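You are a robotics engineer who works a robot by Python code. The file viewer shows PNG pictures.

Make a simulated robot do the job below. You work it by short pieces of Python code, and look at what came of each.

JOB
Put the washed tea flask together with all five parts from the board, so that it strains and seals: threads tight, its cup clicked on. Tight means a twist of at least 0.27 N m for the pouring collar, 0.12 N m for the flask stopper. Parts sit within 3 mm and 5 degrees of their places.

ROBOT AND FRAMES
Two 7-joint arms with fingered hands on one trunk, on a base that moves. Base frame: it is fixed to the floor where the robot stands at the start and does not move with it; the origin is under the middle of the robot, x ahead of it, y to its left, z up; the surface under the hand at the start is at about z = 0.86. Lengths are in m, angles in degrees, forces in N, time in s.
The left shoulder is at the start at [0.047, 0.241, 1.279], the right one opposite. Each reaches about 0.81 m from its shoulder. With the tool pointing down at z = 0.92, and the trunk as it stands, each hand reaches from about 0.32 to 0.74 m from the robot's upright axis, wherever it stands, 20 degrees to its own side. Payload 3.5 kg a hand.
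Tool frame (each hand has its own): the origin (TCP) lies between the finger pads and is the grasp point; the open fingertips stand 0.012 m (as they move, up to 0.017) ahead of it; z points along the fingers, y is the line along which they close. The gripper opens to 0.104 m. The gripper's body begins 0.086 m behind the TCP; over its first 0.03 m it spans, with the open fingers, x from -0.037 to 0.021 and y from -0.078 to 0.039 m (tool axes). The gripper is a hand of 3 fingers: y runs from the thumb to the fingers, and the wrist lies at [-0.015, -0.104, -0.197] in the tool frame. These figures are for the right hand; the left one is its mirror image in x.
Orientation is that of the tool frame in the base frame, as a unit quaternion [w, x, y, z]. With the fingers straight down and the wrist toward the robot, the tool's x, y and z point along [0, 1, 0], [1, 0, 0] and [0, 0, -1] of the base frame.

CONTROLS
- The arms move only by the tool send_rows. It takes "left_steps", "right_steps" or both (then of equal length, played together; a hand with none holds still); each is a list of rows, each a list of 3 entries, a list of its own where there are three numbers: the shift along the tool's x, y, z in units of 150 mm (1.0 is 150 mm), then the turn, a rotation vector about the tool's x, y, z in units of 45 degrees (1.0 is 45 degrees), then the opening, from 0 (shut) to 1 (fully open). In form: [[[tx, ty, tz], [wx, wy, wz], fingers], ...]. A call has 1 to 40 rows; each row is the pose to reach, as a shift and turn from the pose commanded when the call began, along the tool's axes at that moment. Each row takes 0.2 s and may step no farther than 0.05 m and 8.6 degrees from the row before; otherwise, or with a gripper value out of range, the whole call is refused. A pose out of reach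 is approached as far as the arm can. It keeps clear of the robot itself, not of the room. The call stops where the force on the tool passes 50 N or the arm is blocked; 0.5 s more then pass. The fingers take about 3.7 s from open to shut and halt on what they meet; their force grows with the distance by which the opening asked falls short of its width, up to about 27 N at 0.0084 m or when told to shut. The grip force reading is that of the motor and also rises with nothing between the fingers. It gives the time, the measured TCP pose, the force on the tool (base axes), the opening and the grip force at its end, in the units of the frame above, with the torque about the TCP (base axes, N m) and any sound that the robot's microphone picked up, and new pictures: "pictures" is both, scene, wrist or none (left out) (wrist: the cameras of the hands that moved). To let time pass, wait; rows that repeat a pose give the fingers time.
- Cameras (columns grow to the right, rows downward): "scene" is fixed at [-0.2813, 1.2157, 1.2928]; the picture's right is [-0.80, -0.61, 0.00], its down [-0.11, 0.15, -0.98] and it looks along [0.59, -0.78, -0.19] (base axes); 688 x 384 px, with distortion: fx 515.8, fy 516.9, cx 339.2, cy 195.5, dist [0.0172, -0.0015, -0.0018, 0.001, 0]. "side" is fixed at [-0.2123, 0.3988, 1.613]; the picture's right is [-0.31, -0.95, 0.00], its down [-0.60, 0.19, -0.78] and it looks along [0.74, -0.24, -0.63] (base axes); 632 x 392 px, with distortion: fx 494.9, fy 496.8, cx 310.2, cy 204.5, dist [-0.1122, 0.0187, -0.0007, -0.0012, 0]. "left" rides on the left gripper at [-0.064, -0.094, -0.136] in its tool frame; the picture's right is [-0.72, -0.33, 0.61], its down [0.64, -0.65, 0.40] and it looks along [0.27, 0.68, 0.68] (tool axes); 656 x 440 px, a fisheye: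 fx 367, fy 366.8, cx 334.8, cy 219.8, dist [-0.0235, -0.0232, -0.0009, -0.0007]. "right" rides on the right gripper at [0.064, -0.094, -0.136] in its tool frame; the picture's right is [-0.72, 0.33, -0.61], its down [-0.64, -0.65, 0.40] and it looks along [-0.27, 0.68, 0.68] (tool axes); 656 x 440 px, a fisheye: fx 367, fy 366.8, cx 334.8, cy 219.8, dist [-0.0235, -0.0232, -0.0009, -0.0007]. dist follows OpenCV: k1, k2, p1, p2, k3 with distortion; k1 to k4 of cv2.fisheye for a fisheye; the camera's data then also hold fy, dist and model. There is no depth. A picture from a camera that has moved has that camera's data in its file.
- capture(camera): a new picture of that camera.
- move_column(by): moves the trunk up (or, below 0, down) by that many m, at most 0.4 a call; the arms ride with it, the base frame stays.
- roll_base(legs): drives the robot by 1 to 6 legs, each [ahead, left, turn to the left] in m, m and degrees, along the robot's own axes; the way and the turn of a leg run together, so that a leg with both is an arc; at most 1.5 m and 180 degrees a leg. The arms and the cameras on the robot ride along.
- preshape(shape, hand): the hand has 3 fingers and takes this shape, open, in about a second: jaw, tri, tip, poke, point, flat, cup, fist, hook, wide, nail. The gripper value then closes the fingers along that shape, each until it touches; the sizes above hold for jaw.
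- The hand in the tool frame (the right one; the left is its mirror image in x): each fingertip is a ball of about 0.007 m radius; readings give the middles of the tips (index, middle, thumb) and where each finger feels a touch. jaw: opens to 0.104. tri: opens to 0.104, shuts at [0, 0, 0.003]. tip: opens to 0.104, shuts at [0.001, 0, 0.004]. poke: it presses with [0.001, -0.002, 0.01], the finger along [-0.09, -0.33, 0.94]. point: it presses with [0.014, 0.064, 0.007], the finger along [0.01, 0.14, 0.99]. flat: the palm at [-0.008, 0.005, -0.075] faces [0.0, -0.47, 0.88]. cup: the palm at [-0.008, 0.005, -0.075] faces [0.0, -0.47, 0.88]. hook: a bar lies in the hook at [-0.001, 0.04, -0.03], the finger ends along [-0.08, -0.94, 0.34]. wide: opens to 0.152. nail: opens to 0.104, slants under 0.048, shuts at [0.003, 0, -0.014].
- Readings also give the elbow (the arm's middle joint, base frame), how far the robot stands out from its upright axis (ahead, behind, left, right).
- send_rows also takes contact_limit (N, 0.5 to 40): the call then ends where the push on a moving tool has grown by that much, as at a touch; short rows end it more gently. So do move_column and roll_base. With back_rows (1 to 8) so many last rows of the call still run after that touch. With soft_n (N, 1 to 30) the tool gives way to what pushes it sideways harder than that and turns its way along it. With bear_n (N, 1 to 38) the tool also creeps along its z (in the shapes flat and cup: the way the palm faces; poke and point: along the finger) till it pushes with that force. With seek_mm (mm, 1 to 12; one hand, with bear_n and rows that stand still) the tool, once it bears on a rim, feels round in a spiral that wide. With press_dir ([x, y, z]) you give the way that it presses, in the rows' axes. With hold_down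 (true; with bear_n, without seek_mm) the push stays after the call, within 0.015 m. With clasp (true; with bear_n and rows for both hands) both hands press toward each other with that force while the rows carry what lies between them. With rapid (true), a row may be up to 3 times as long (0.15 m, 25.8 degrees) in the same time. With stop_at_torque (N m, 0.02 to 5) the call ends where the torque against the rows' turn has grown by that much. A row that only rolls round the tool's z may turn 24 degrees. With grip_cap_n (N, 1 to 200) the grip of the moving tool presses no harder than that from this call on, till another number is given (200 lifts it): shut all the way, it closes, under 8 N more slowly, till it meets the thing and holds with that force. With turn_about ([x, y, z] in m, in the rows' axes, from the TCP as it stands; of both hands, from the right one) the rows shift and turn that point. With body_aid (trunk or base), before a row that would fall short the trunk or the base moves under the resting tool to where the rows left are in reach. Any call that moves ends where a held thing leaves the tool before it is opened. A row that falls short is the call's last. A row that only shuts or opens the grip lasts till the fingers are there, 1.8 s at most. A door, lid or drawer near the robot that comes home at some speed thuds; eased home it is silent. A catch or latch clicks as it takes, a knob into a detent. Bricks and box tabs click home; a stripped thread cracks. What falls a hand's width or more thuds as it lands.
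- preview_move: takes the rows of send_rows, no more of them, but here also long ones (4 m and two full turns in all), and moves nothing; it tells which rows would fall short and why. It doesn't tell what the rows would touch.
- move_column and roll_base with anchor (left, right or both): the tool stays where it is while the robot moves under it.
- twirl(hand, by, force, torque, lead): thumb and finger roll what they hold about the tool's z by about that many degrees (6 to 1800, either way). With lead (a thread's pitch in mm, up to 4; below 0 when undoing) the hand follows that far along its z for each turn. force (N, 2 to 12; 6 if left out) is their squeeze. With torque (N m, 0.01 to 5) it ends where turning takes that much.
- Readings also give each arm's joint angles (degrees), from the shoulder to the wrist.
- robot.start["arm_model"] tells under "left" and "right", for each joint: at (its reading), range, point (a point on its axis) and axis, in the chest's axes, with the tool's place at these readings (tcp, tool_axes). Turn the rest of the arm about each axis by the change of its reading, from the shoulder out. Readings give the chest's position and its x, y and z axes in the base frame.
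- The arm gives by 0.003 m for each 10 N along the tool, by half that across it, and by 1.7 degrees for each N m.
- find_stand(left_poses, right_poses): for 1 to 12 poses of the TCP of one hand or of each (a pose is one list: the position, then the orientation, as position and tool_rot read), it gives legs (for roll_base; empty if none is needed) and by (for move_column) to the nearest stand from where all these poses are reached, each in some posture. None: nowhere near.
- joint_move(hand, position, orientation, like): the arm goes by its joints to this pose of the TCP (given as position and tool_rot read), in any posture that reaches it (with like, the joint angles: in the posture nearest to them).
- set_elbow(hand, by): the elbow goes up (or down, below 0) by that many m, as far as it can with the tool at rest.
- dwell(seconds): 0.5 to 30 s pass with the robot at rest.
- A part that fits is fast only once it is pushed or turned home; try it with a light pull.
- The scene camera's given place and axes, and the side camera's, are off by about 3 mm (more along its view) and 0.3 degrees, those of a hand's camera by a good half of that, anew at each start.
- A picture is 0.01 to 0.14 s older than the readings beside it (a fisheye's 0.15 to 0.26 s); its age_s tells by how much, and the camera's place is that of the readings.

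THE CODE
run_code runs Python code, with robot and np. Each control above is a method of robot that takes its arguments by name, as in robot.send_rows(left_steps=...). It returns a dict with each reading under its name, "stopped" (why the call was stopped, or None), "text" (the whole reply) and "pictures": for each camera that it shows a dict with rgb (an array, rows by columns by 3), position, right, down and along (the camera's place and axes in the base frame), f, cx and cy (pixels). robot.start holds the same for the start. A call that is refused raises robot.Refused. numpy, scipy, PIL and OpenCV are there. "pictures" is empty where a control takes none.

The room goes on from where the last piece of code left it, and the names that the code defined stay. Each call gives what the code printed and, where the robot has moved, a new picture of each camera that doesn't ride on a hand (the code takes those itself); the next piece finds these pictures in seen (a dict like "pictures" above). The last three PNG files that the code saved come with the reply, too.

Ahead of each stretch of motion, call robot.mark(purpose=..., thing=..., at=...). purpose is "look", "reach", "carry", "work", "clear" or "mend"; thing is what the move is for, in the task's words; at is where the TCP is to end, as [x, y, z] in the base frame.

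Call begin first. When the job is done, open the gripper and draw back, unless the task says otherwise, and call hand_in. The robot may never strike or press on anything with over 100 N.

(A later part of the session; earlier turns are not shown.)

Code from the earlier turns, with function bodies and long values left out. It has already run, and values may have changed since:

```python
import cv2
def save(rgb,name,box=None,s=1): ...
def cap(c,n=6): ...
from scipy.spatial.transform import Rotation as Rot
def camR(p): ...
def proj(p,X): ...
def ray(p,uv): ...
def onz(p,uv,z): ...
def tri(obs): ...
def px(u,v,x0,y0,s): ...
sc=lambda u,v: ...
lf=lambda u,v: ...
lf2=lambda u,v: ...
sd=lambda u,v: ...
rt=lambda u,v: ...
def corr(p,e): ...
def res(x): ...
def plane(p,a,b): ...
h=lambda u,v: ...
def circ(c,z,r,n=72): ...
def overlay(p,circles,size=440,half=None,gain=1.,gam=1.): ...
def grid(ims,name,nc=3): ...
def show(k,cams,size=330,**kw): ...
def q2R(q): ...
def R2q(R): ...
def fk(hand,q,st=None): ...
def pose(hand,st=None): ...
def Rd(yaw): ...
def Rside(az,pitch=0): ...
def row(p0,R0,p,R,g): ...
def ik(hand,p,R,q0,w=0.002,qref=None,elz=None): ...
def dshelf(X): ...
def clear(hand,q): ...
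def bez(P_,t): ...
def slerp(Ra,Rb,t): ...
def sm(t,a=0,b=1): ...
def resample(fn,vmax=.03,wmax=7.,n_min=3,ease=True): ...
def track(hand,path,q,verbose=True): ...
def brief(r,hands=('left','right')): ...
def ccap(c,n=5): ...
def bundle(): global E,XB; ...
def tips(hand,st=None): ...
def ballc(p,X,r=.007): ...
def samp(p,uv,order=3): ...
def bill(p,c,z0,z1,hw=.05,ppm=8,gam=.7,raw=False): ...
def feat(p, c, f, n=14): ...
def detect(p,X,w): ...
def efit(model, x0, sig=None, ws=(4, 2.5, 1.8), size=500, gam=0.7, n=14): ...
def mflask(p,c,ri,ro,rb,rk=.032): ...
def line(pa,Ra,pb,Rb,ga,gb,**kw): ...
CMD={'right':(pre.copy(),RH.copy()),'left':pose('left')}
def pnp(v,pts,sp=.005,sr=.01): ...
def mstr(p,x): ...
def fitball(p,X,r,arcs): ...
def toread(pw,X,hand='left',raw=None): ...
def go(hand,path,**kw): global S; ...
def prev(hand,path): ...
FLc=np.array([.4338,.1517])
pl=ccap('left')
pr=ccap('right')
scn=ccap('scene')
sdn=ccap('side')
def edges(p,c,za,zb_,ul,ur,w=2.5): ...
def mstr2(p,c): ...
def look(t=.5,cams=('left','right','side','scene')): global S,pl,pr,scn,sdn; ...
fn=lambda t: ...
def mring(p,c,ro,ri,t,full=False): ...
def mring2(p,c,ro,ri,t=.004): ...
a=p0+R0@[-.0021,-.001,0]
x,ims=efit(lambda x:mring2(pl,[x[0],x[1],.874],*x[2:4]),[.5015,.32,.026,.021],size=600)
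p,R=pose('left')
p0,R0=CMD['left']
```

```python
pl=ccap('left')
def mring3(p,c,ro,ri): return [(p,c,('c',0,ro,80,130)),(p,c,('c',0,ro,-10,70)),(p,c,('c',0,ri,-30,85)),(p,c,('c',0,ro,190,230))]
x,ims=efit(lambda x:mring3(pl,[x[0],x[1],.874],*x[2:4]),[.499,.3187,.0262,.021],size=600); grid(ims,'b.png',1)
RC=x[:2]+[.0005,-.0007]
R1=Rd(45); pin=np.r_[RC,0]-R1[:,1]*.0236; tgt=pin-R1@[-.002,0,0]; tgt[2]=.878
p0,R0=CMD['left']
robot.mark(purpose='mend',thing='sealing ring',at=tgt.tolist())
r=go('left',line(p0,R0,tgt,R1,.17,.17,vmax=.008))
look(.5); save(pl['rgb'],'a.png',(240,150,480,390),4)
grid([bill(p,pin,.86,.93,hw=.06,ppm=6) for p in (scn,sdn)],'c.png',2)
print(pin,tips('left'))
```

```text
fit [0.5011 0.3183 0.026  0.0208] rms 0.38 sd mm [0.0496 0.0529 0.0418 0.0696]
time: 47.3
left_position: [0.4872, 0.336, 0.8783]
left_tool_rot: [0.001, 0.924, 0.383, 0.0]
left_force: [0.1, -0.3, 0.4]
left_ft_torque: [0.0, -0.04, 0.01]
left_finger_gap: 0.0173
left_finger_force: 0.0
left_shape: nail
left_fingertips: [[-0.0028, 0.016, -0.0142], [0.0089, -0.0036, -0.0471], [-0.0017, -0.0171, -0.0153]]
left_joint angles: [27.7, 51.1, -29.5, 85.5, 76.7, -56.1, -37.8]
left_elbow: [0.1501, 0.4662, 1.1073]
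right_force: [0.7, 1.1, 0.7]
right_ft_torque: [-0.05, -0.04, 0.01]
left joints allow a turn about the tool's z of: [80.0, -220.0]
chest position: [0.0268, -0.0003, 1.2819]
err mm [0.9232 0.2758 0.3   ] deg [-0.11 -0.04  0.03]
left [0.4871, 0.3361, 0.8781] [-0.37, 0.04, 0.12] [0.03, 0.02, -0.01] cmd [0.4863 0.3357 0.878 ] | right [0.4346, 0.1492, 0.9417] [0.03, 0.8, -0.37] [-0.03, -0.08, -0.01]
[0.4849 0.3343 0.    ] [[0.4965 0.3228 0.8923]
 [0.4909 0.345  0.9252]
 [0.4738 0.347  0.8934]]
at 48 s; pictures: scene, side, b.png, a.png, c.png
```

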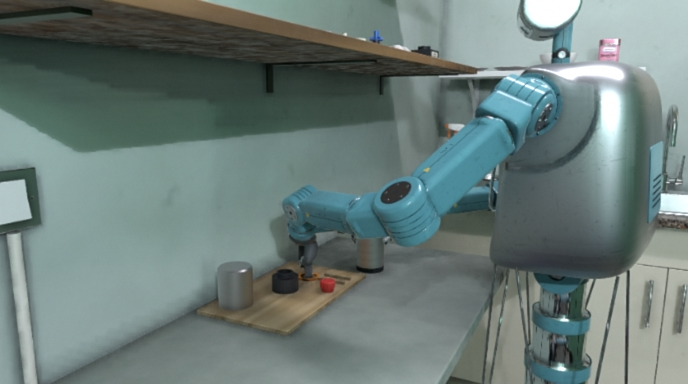

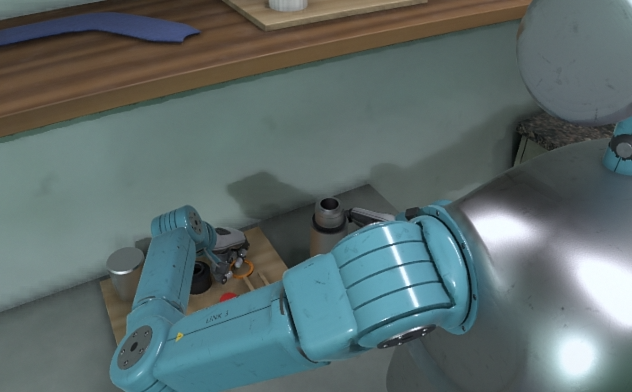

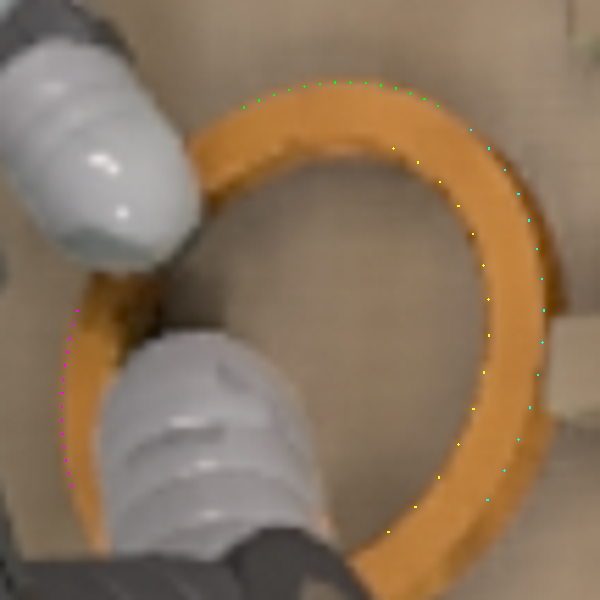

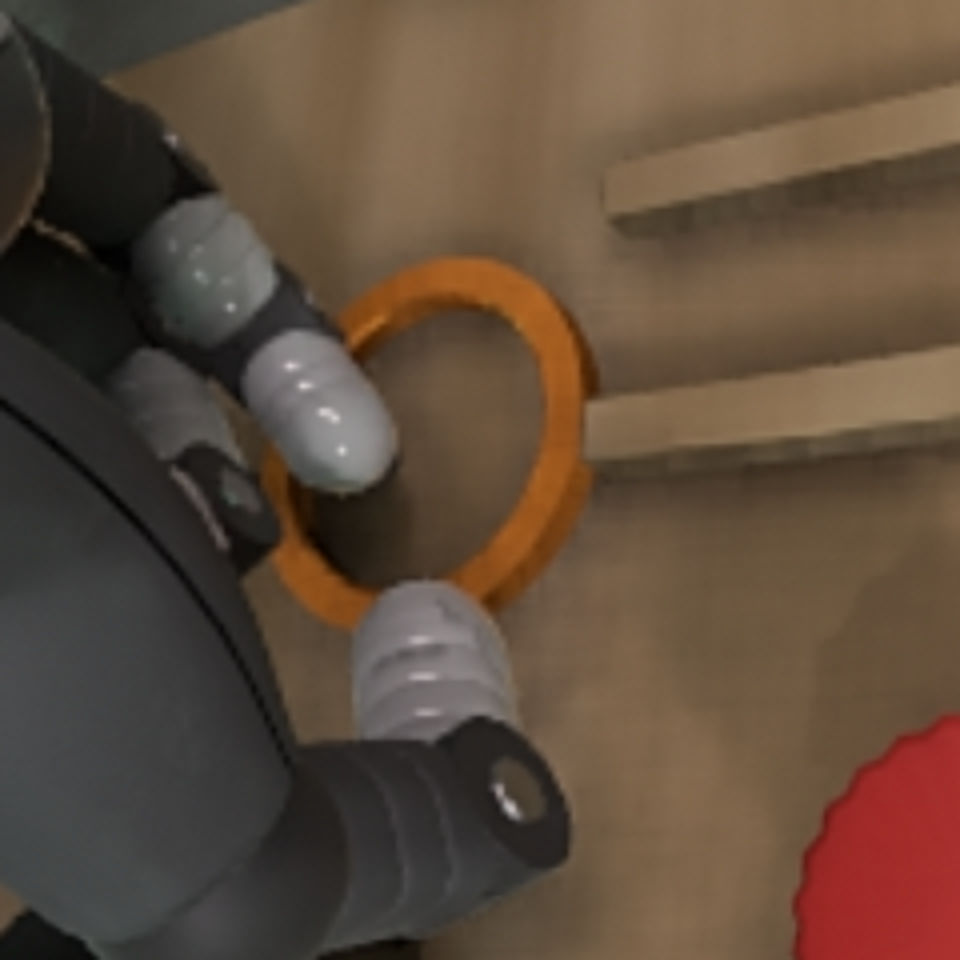

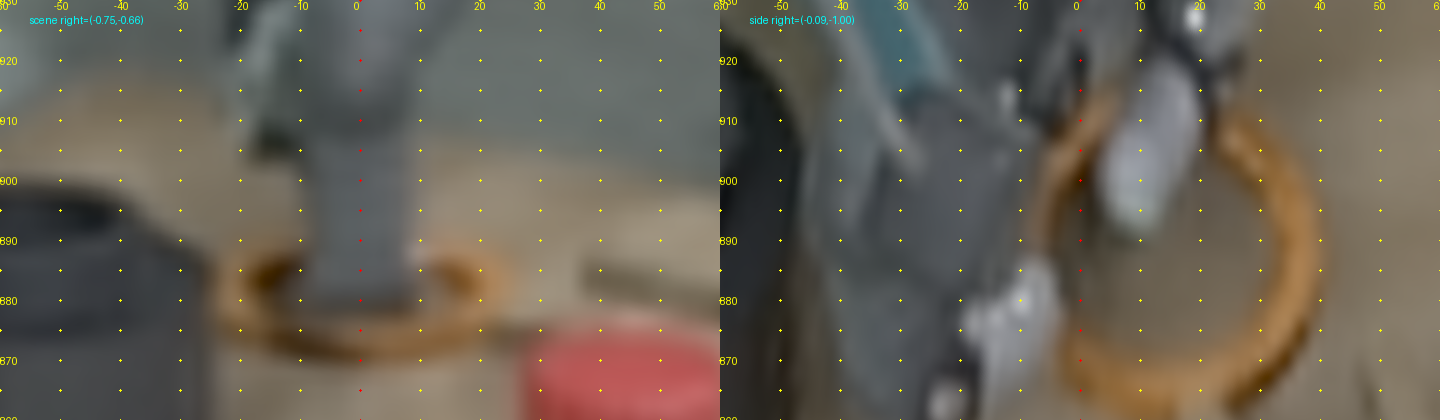

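```python
p0,R0=CMD['left']; xy=p0[:2]
path=[(np.r_[xy,z],R0,.17) for z in (.875,.871,.868,.866,.865,.864,.863,.862,.861,.860,.859,.858)]
robot.mark(purpose='mend',thing='sealing ring',at=[xy[0],xy[1],.864])
r=go('left',path,contact_limit=3)
look(0); save(pl['rgb'],'a.png',(240,150,480,390),4)
```

```text
time: 50.5
left_position: [0.4863, 0.3359, 0.863]
left_tool_rot: [0.001, 0.924, 0.383, 0.0]
left_force: [0.1, -0.1, 1.2]
left_ft_torque: [-0.01, 0.01, 0.0]
left_finger_gap: 0.0172
left_finger_force: 0.1
left_shape: nail
left_fingertips: [[-0.0028, 0.016, -0.0142], [0.0089, -0.0036, -0.0471], [-0.0017, -0.0171, -0.0153]]
left_touch: [[-0.0065, 0.0121, -0.0072], -, -]
left_joint angles: [27.1, 49.8, -29.8, 83.3, 76.6, -54.7, -39.8]
left_elbow: [0.1501, 0.4616, 1.1]
right_force: [-0.3, 0.6, -0.5]
right_ft_torque: [-0.04, 0.04, -0.02]
left joints allow a turn about the tool's z of: [80.0, -210.0]
chest position: [0.0268, -0.0004, 1.2819]
stopped in row 11 (left hand): the force on the tool changed by as much as was asked; the commanded pose now lies on the row's line, as far along as the tool got
(cmd resynced)
err mm [0.0232 0.1758 5.    ] deg [-0.11 -0.04  0.03]
left [0.4863, 0.3359, 0.863] None [-0.01, 0.01, 0.0] cmd [0.4863 0.3359 0.863 ] | right [0.4345, 0.1491, 0.9416] None [-0.04, 0.04, -0.02]
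at 50 s; pictures: scene, side, a.png
```

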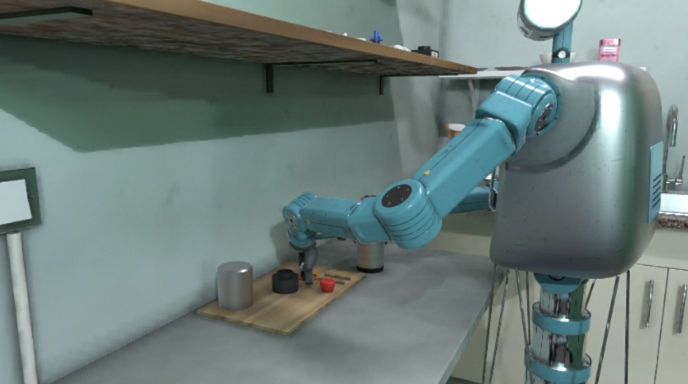

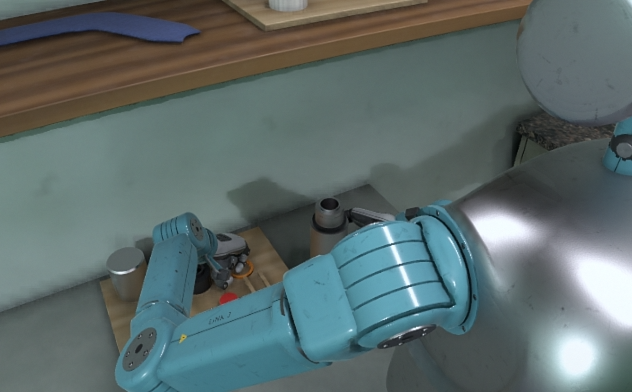

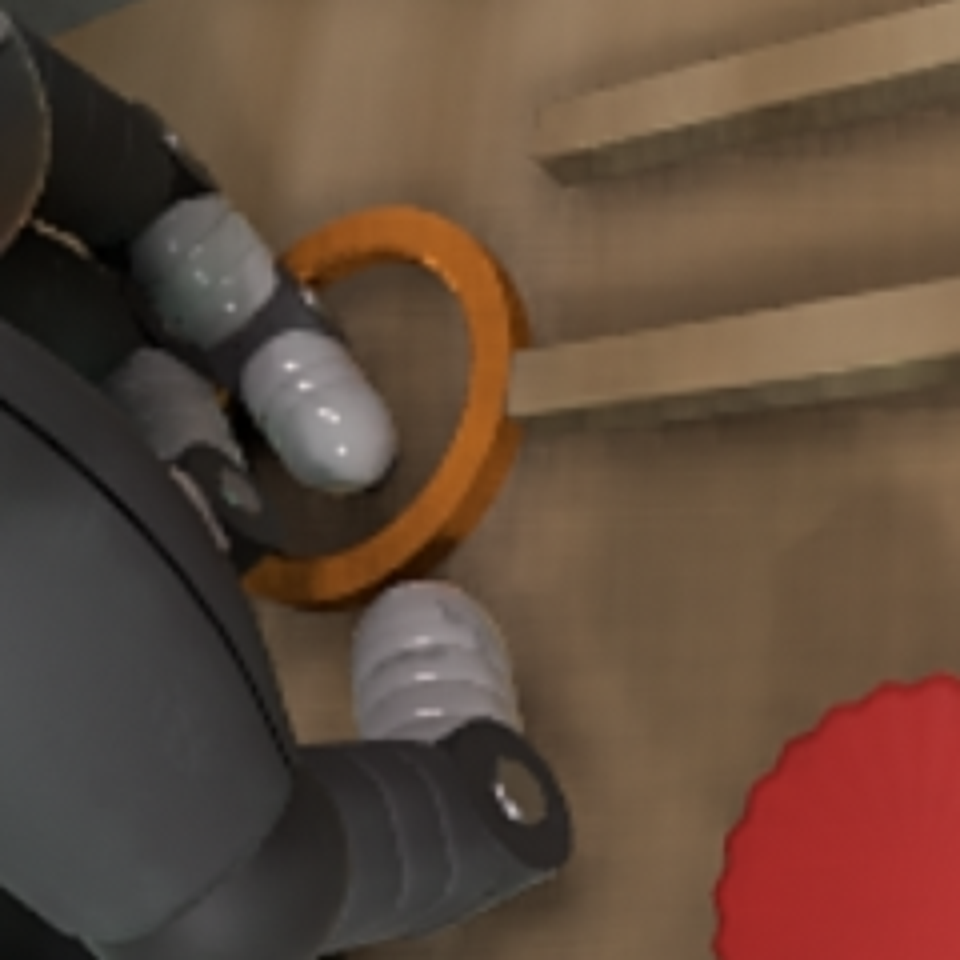

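```python
p0,R0=CMD['left']
r=go('left',[(p0,R0,.17),(p0,R0,.17),(p0,R0,0),(p0,R0,0)],bear_n=3,grip_cap_n=5)
look(0); save(pl['rgb'],'a.png',(240,150,480,390),4)
```

```text
time: 52.8
left_position: [0.4872, 0.3358, 0.8641]
left_tool_rot: [0.001, 0.924, 0.383, 0.0]
left_force: [0.2, -1.1, 3.1]
left_mean force: [0.49, -0.36, 2.82]
left_ft_torque: [-0.06, 0.01, 0.02]
left_finger_gap: 0.0022
left_finger_force: 5.7
left_shape: nail
left_fingertips: [[-0.0044, 0.0069, -0.0139], [0.009, -0.0031, -0.0536], [-0.0032, -0.0117, -0.0145]]
left_touch: [[-0.0029, 0.0048, -0.0078], -, [-0.0021, -0.0048, -0.0107]]
left_joint angles: [27.2, 49.7, -29.9, 83.2, 76.6, -54.7, -39.9]
left_elbow: [0.1488, 0.4604, 1.1012]
right_force: [0.4, 0.3, -0.1]
right_ft_torque: [-0.05, 0.05, 0.01]
left joints allow a turn about the tool's z of: [80.0, -210.0]
chest position: [0.0266, -0.0005, 1.2819]
(cmd resynced)
err mm [ 0.9 -0.1  1.1] deg [0. 0. 0.]
left [0.4872, 0.3358, 0.8641] [0.49, -0.36, 2.82] [-0.06, 0.01, 0.02] cmd [0.4872 0.3358 0.8641] | right [0.4344, 0.149, 0.9418] [-0.1, 0.44, -0.05] [-0.05, 0.05, 0.01]
at 53 s; pictures: scene, side, a.png
```

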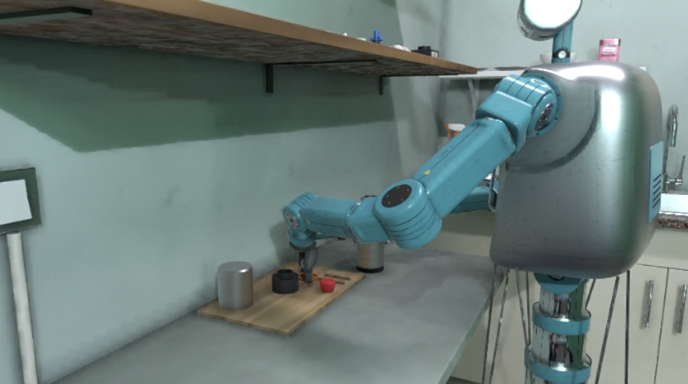

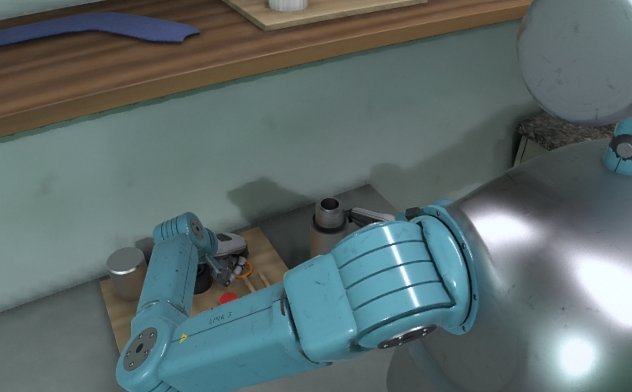

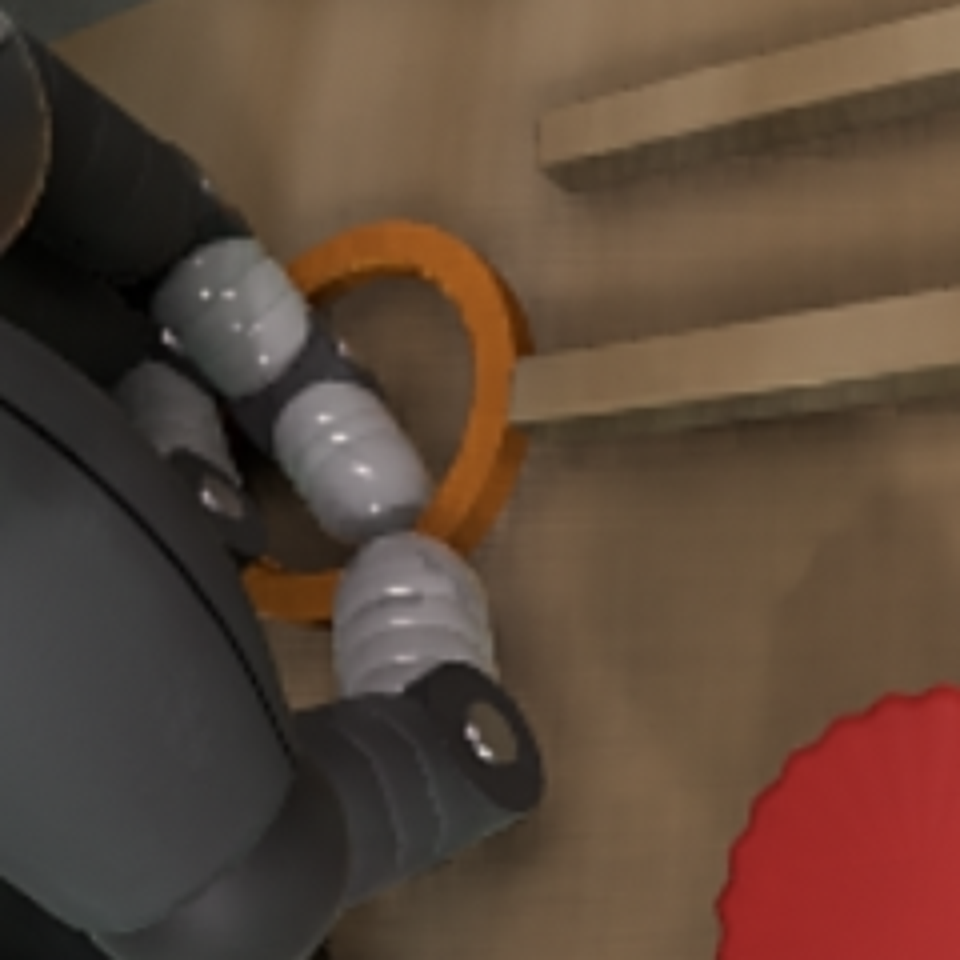

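```python
p0,R0=CMD['left']; ringimg=pl
robot.mark(purpose='carry',thing='sealing ring',at=(p0+[0,0,.022]).tolist())
r=go('left',[(p0+[0,0,z],R0,0) for z in (.006,.014,.022)])
look(.5); save(pl['rgb'],'a.png',(240,150,480,390),4)
grid([bill(p,[.501,.318],.86,.93,hw=.06,ppm=6) for p in (scn,sdn)],'b.png',2)
```

```text
time: 53.9
left_position: [0.4869, 0.3353, 0.8843]
left_tool_rot: [0.001, 0.924, 0.383, -0.001]
left_force: [-0.3, 0.3, 0.1]
left_ft_torque: [0.0, 0.0, -0.03]
left_finger_gap: 0.0015
left_finger_force: 3.6
left_shape: nail
left_fingertips: [[-0.0045, 0.006, -0.0128], [0.0094, -0.0032, -0.0553], [-0.0025, -0.0093, -0.0155]]
left_touch: [[-0.0007, 0.0003, -0.0095], -, [-0.0008, -0.0048, -0.0099]]
left_joint angles: [27.7, 51.5, -29.2, 86.4, 76.6, -56.6, -37.1]
left_elbow: [0.1502, 0.4671, 1.1044]
right_force: [-0.3, 0.0, 0.1]
right_ft_torque: [-0.04, 0.06, -0.05]
left joints allow a turn about the tool's z of: [90.0, -220.0]
chest position: [0.0268, -0.0003, 1.2819]
err mm [-0.3 -0.5 -1.8] deg [-0.04  0.11 -0.  ]
left [0.4869, 0.3353, 0.8845] [-0.14, 0.15, -0.2] [0.01, 0.0, 0.02] cmd [0.4872 0.3358 0.8861] | right [0.4345, 0.1491, 0.9415] [-0.17, 0.29, -0.01] [-0.04, -0.01, 0.0]
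at 54 s; pictures: scene, side, a.png, b.png
```

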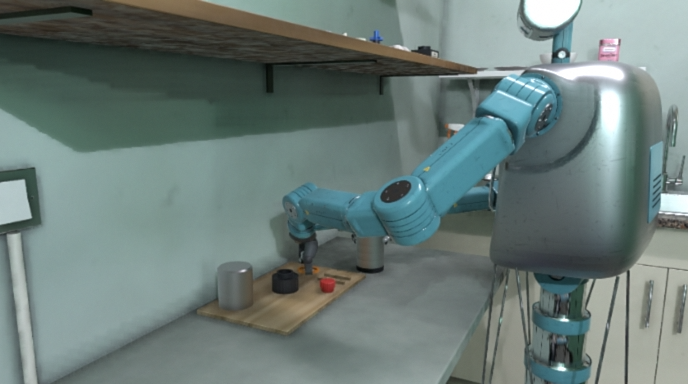

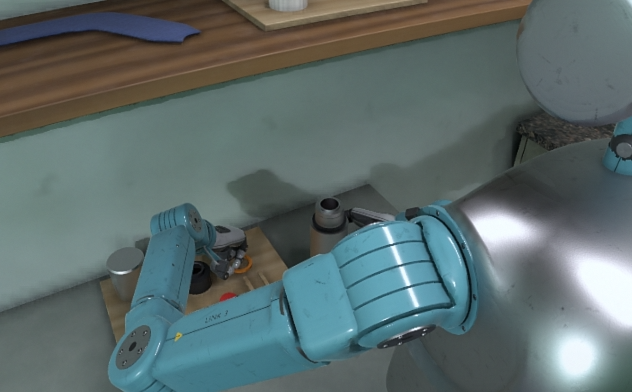

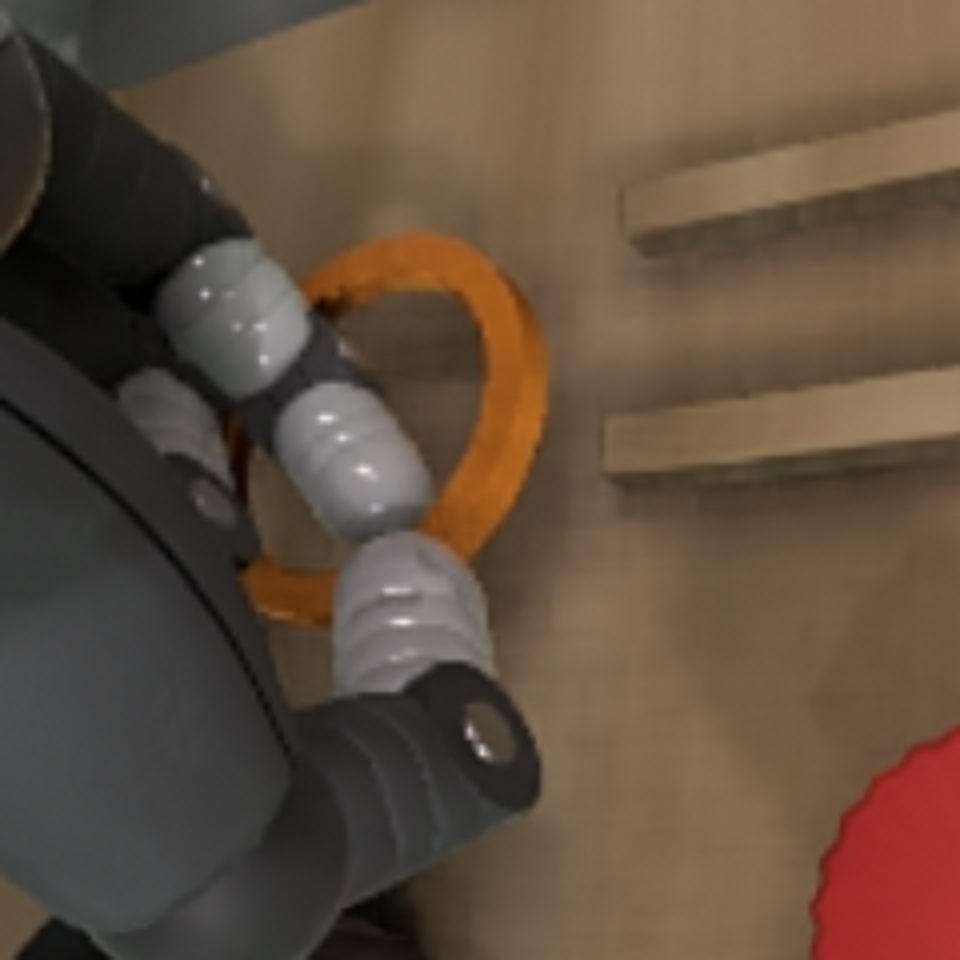

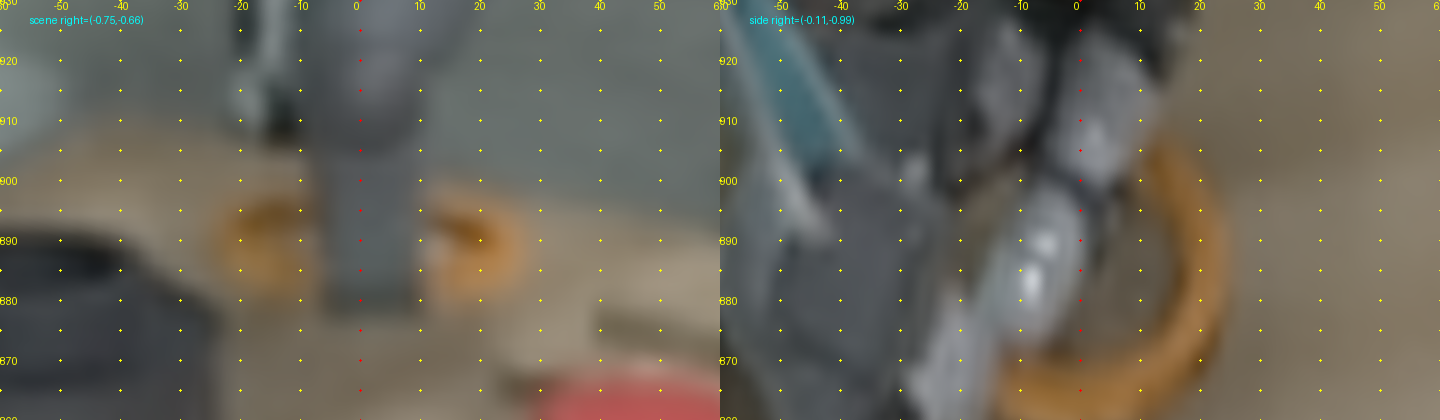

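```python
from scipy.optimize import minimize
def ringmask(p,c,Rr,box,ss=4,ro=.0262,ri=.0207,t=.004):
    a=np.linspace(0,2*np.pi,49); cs=np.c_[np.cos(a),np.sin(a),0*a]
    L=[((proj(p,c+(cs*r+[0,0,z])@Rr.T)-box[:2]+.5)*ss-.5) for r,z in ((ro,t/2),(ro,-t/2),(ri,-t/2),(ri,t/2))]
    m=np.zeros(((box[3]-box[1])*ss,(box[2]-box[0])*ss),np.uint8)
    for k in range(4):
        A,B=L[k],L[(k+1)%4]
        for i in range(48): cv2.fillConvexPoly(m,np.round(np.array([A[i],A[i+1],B[i+1],B[i]])*16).astype(np.int32),255,cv2.LINE_8,4)
    return cv2.GaussianBlur(cv2.resize(m,None,fx=1/ss,fy=1/ss,interpolation=cv2.INTER_AREA).astype(np.float32)/255,(0,0),.7)
def ringobs(p,c,half,lo=.5,hi=.78,occl=True):
    u=proj(p,c)[0].astype(int); box=np.array([max(0,u[0]-half),max(0,u[1]-half),u[0]+half,u[1]+half])
    a=p['rgb'][box[1]:box[3],box[0]:box[2]]; sat=(a[...,0]-a[...,2])/np.maximum(a[...,0],1)
    o=np.clip((sat-lo)/(hi-lo),0,1); w=np.ones_like(o)
    if occl: w=cv2.erode((sat>.22).astype(np.uint8),np.ones((5,5),np.uint8)).astype(float)
    return p,box,o,w
def ringfit(obs,c0,tilt0=(0,0),**kw):
    def pose_(x): return c0+x[:3]/1000,Rot.from_rotvec(np.radians([x[3]*2,x[4]*2,0])).as_matrix()
    def rs(x): return np.concatenate([((ringmask(p,*pose_(x),box,**kw)-o)*w).ravel() for p,box,o,w in obs])
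    x=np.r_[0,0,0,np.array(tilt0)/2.]
    for it in range(14):
        r0=rs(x); J=np.array([(rs(x+d)-rs(x-d))/.6 for d in np.eye(5)*.3]).T
        x=x-np.clip(np.linalg.solve(J.T@J+np.eye(5)*.5,J.T@r0),-2,2)
    c,Rr=pose_(x); print('ring',c,'tilt about X,Y',x[3:]*2,'cost',round(float((rs(x)**2).sum()),1))
    a=np.linspace(0,2*np.pi,49); cs=np.c_[np.cos(a),np.sin(a),0*a]
    return c,Rr,[overlay(p,[c+(cs*r+[0,0,z])@Rr.T for r,z in ((.0262,.002),(.0262,-.002),(.0207,.002))],500) for p,_,_,_ in obs]
c0,_,_=ringfit([ringobs(ringimg,[.501,.318,.872],75)],np.array([.500,.320,.872]))
c,Rr,ims=ringfit([ringobs(pl,[.501,.318,.89],75),ringobs(sdn,[.501,.318,.89],18,.35,.7)],np.array([.500,.319,.890]))
p,R=pose('left'); print('in tool',R.T@(c-p),'normal in tool',R.T@Rr[:,2]); grid(ims,'a.png',2)
```

```text
ring [0.5015 0.319  0.87  ] tilt about X,Y [-0.6682 -0.3219] cost 113.4
ring [0.5008 0.3207 0.8878] tilt about X,Y [4.1994 0.721 ] cost 47.7
in tool [-0.0005  0.0202 -0.0033] normal in tool [-0.0448  0.0599 -0.9972]
at 54 s; pictures: a.png
```

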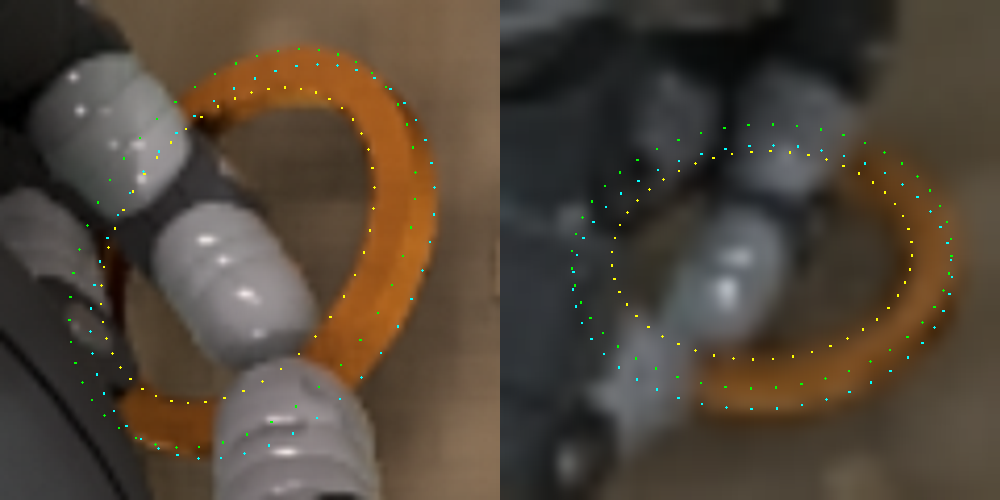

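```python
p0,R0=CMD['left']; tgt=np.array([.422,.165,1.061])
fn=lambda t:(bez([p0,p0+[0,0,.13],tgt+[.05,.14,.012],tgt+[0.01,.03,.012],tgt],t),R0,0)
path=resample(fn,vmax=.028); print([a[0].round(3).tolist() for a in path])
robot.mark(purpose='carry',thing='sealing ring',at=tgt.tolist())
r=go('left',path)
look(.5); save(pl['rgb'],'a.png',(240,150,480,390),4)
grid([bill(p,FLc,1.01,1.10,hw=.05,ppm=7) for p in (pr,sdn)],'b.png',2)
```

```text
[[0.487, 0.336, 0.895], [0.487, 0.335, 0.912], [0.486, 0.333, 0.938], [0.484, 0.329, 0.964], [0.481, 0.322, 0.989], [0.477, 0.312, 1.012], [0.471, 0.296, 1.032], [0.463, 0.277, 1.047], [0.455, 0.255, 1.058], [0.446, 0.231, 1.064], [0.437, 0.207, 1.066], [0.429, 0.186, 1.065], [0.424, 0.172, 1.063], [0.422, 0.165, 1.061]]
time: 57.5
left_position: [0.4221, 0.1668, 1.0568]
left_tool_rot: [0.0, 0.924, 0.383, 0.0]
left_force: [0.0, -0.3, 0.4]
left_ft_torque: [-0.01, -0.02, 0.01]
left_finger_gap: 0.0
left_finger_force: 3.2
left_shape: nail
left_fingertips: [[-0.0045, 0.006, -0.0128], [0.0074, -0.0025, -0.0541], [-0.0023, -0.0108, -0.0153]]
left_touch: [[-0.0009, 0.0002, -0.0084], -, [-0.0008, -0.005, -0.0086]]
left_joint angles: [44.8, 47.0, -35.4, 126.6, 62.2, -82.3, 12.4]
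left_elbow: [0.2052, 0.4479, 1.1294]
right_force: [-0.4, 0.6, 0.3]
right_ft_torque: [-0.03, -0.02, 0.02]
left joints allow a turn about the tool's z of: [200.0, -160.0]
chest position: [0.0269, -0.0004, 1.2819]
err mm [ 0.1  1.8 -4.2] deg [0.11 0.04 0.  ]
left [0.4222, 0.1668, 1.0569] [0.13, -0.13, 0.11] [-0.02, 0.03, -0.01] cmd [0.422 0.165 1.061] | right [0.4345, 0.1491, 0.9415] [-0.3, -0.1, 0.07] [-0.05, 0.02, 0.01]
at 58 s; pictures: scene, side, a.png, b.png
```

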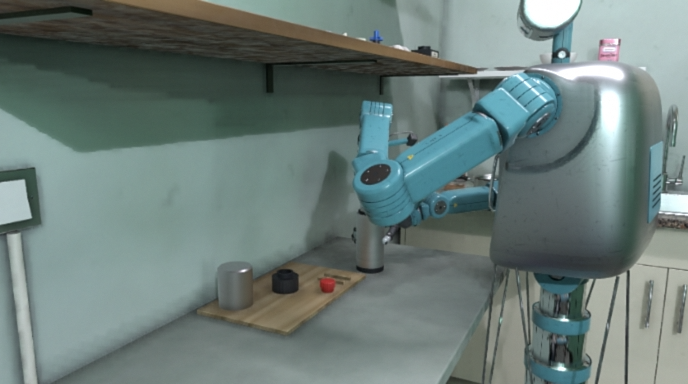

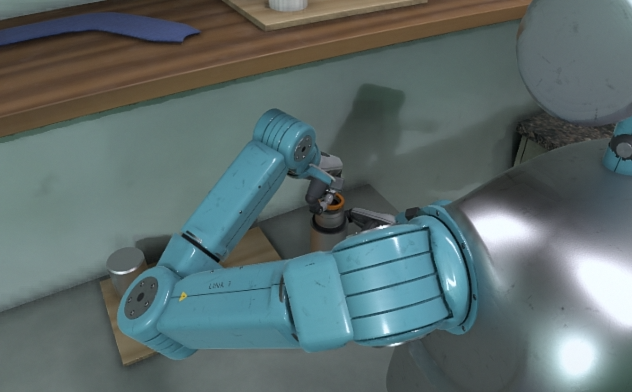

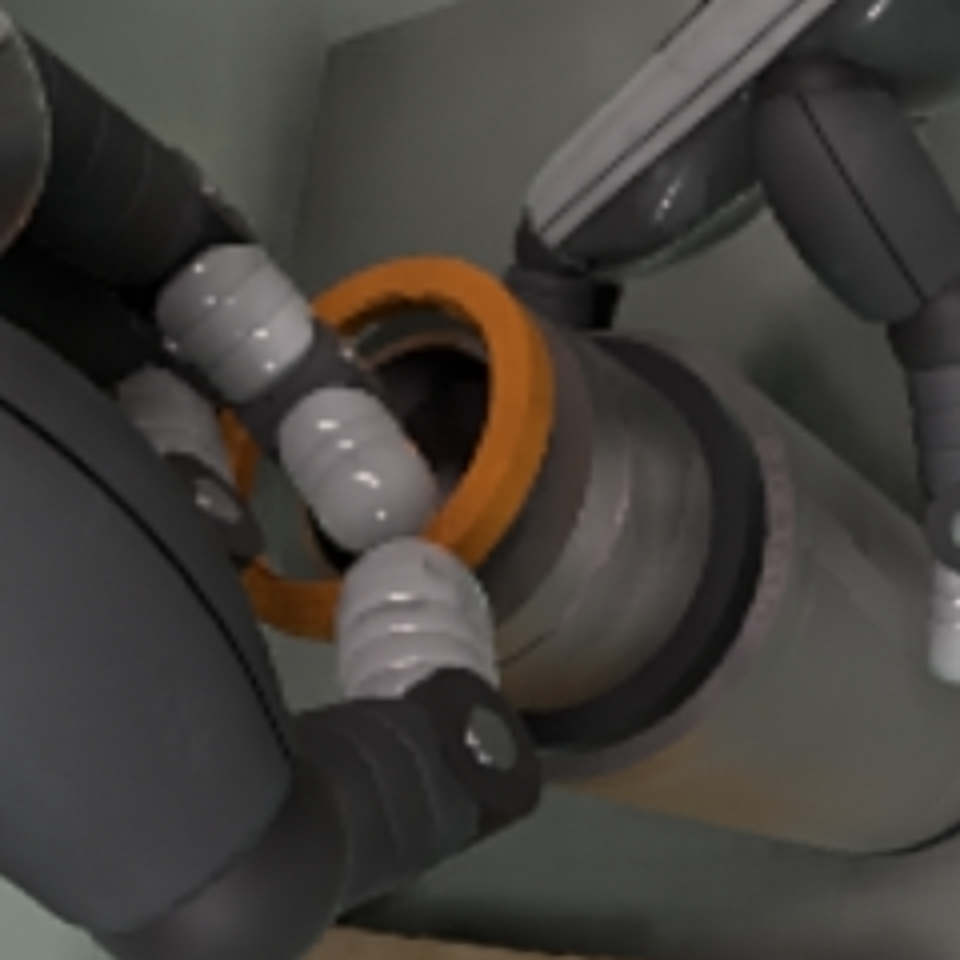

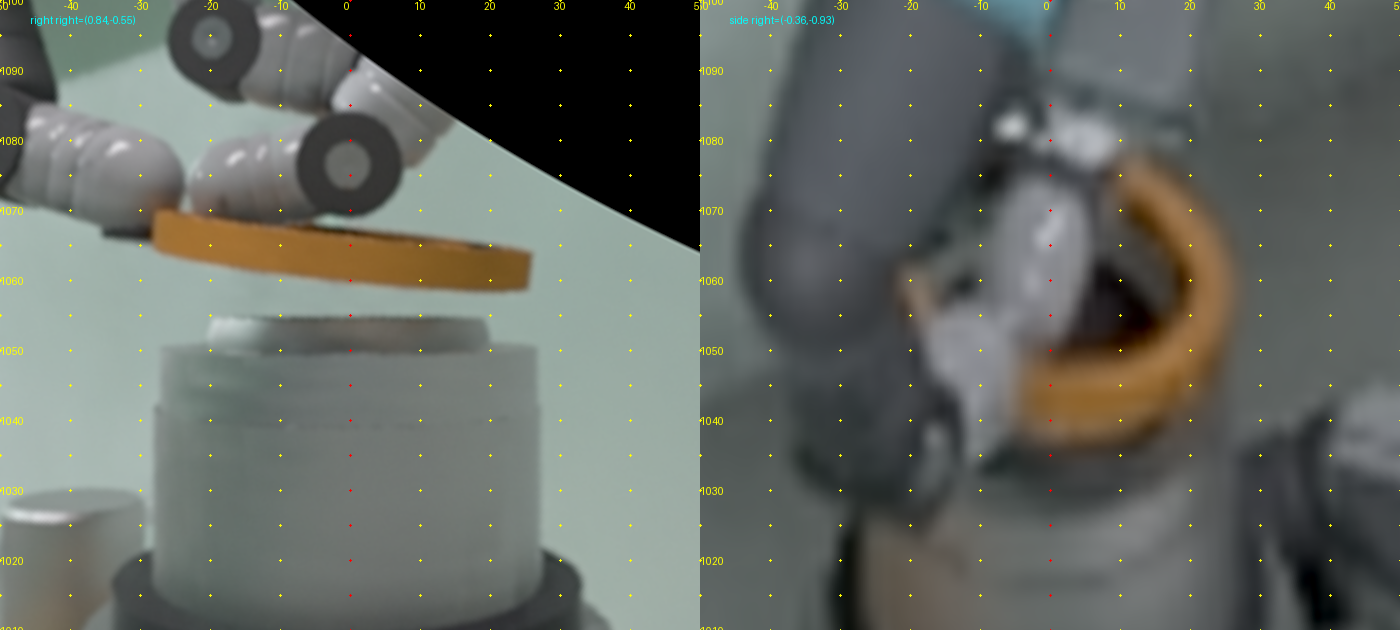

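```python
bill(pl,FLc,.98,1.11,hw=.045,ppm=8).save('a.png')
edges(pr,FLc,1.043,1.049,-27,27); edges(pr,FLc,1.066,1.069,-28,27);edges(pr,FLc,1.060,1.063,-28,26)
def mtop(p,c): return [(p,c,('c',0,.0167,110,150)),(p,c,('s',-.02,-.034,.0266,1)),(p,c,('c',-.0375,.0266,-40,80)),(p,c,('c',-.0445,.032,-40,80))]
x,ims=efit(lambda x:mtop(pl,x),[.4353,.15,1.052],sig=[.003,.003,.001],size=500)
c,Rr,ims2=ringfit([ringobs(pl,[.435,.15,1.062],75,occl=True)],np.array([.435,.151,1.061]),tilt0=(5,3),t=.0053)
grid(ims+ims2,'b.png',2)
```

```text
right z 1.043-1.049 L -27.1 R 26.7 mid -0.20 half 26.90 [ 0.8384 -0.545 ]
right z 1.066-1.069 L -28.2 R 24.5 mid -1.85 half 26.35 [ 0.8384 -0.545 ]
right z 1.060-1.063 L -25.6 R 25.8 mid 0.10 half 25.70 [ 0.8384 -0.545 ]
fit [0.4379 0.1498 1.0489] rms 0.45 sd mm [0.2156 0.1394 0.3566]
ring [0.4348 0.152  1.062 ] tilt about X,Y [9.1272 3.2941] cost 39.0
at 58 s; pictures: a.png, b.png
```

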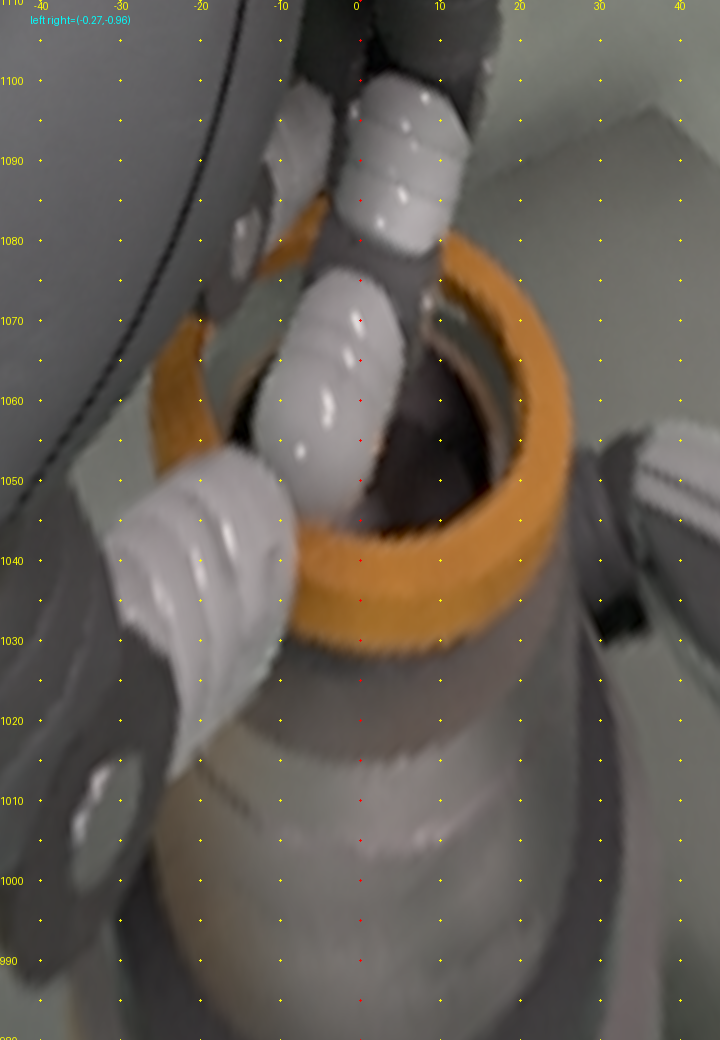

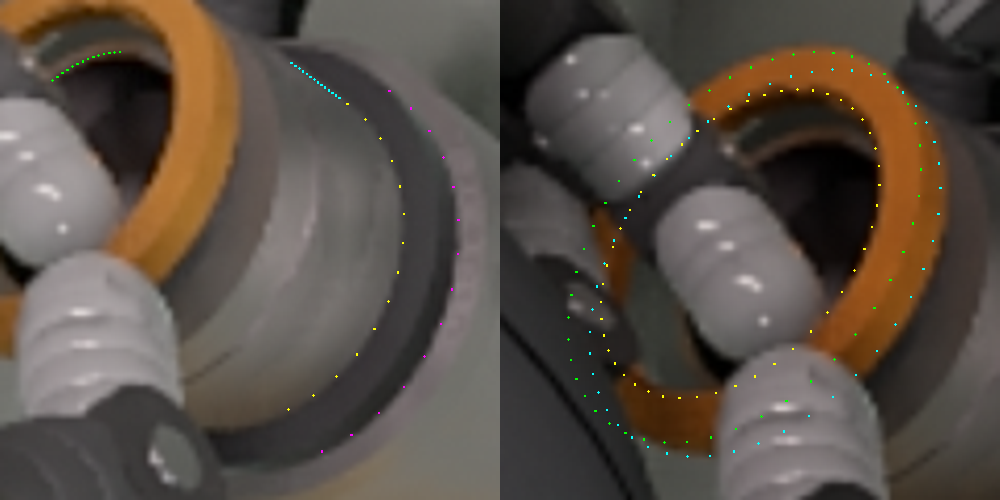

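```python
CMD['left']=pose('left'); p0,R0=CMD['left']; d=np.array([.0008,-.0006,0])
robot.mark(purpose='carry',thing='sealing ring',at=(p0+d+[0,0,-.011]).tolist())
r=go('left',[(p0+d+[0,0,-z],R0,0) for z in (.002,.0045,.007,.009,.0105,.0115)],contact_limit=2)
look(.5); save(pl['rgb'],'a.png',(240,150,480,390),4)
grid([bill(p,FLc,1.01,1.10,hw=.05,ppm=7) for p in (pr,sdn)],'b.png',2)
```

```text
time: 59.6
left_position: [0.4224, 0.1646, 1.0467]
left_tool_rot: [0.001, 0.924, 0.382, 0.0]
left_force: [0.6, 0.0, 0.0]
left_ft_torque: [0.0, 0.02, -0.01]
left_finger_gap: 0.0
left_finger_force: 2.9
left_shape: nail
left_fingertips: [[-0.0038, 0.0051, -0.0134], [0.0074, -0.0025, -0.0541], [-0.0023, -0.0108, -0.0153]]
left_touch: [[-0.0011, 0.0001, -0.0083], -, [-0.001, -0.0057, -0.009]]
left_joint angles: [43.6, 46.7, -36.1, 126.1, 60.8, -81.1, 11.9]
left_elbow: [0.2026, 0.4493, 1.1255]
right_force: [-0.9, 0.7, 0.5]
right_ft_torque: [-0.03, -0.09, -0.01]
left joints allow a turn about the tool's z of: [200.0, -130.0]
chest position: [0.0269, -0.0004, 1.2819]
err mm [-0.6 -1.6  1.3] deg [0. 0. 0.]
left [0.4223, 0.1646, 1.0467] [-0.25, 0.13, 0.02] [0.01, 0.03, 0.02] cmd [0.423  0.1662 1.0454] | right [0.4346, 0.1492, 0.9417] [-0.13, 0.66, 0.04] [-0.02, -0.08, 0.0]
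at 60 s; pictures: scene, side, a.png, b.png
```

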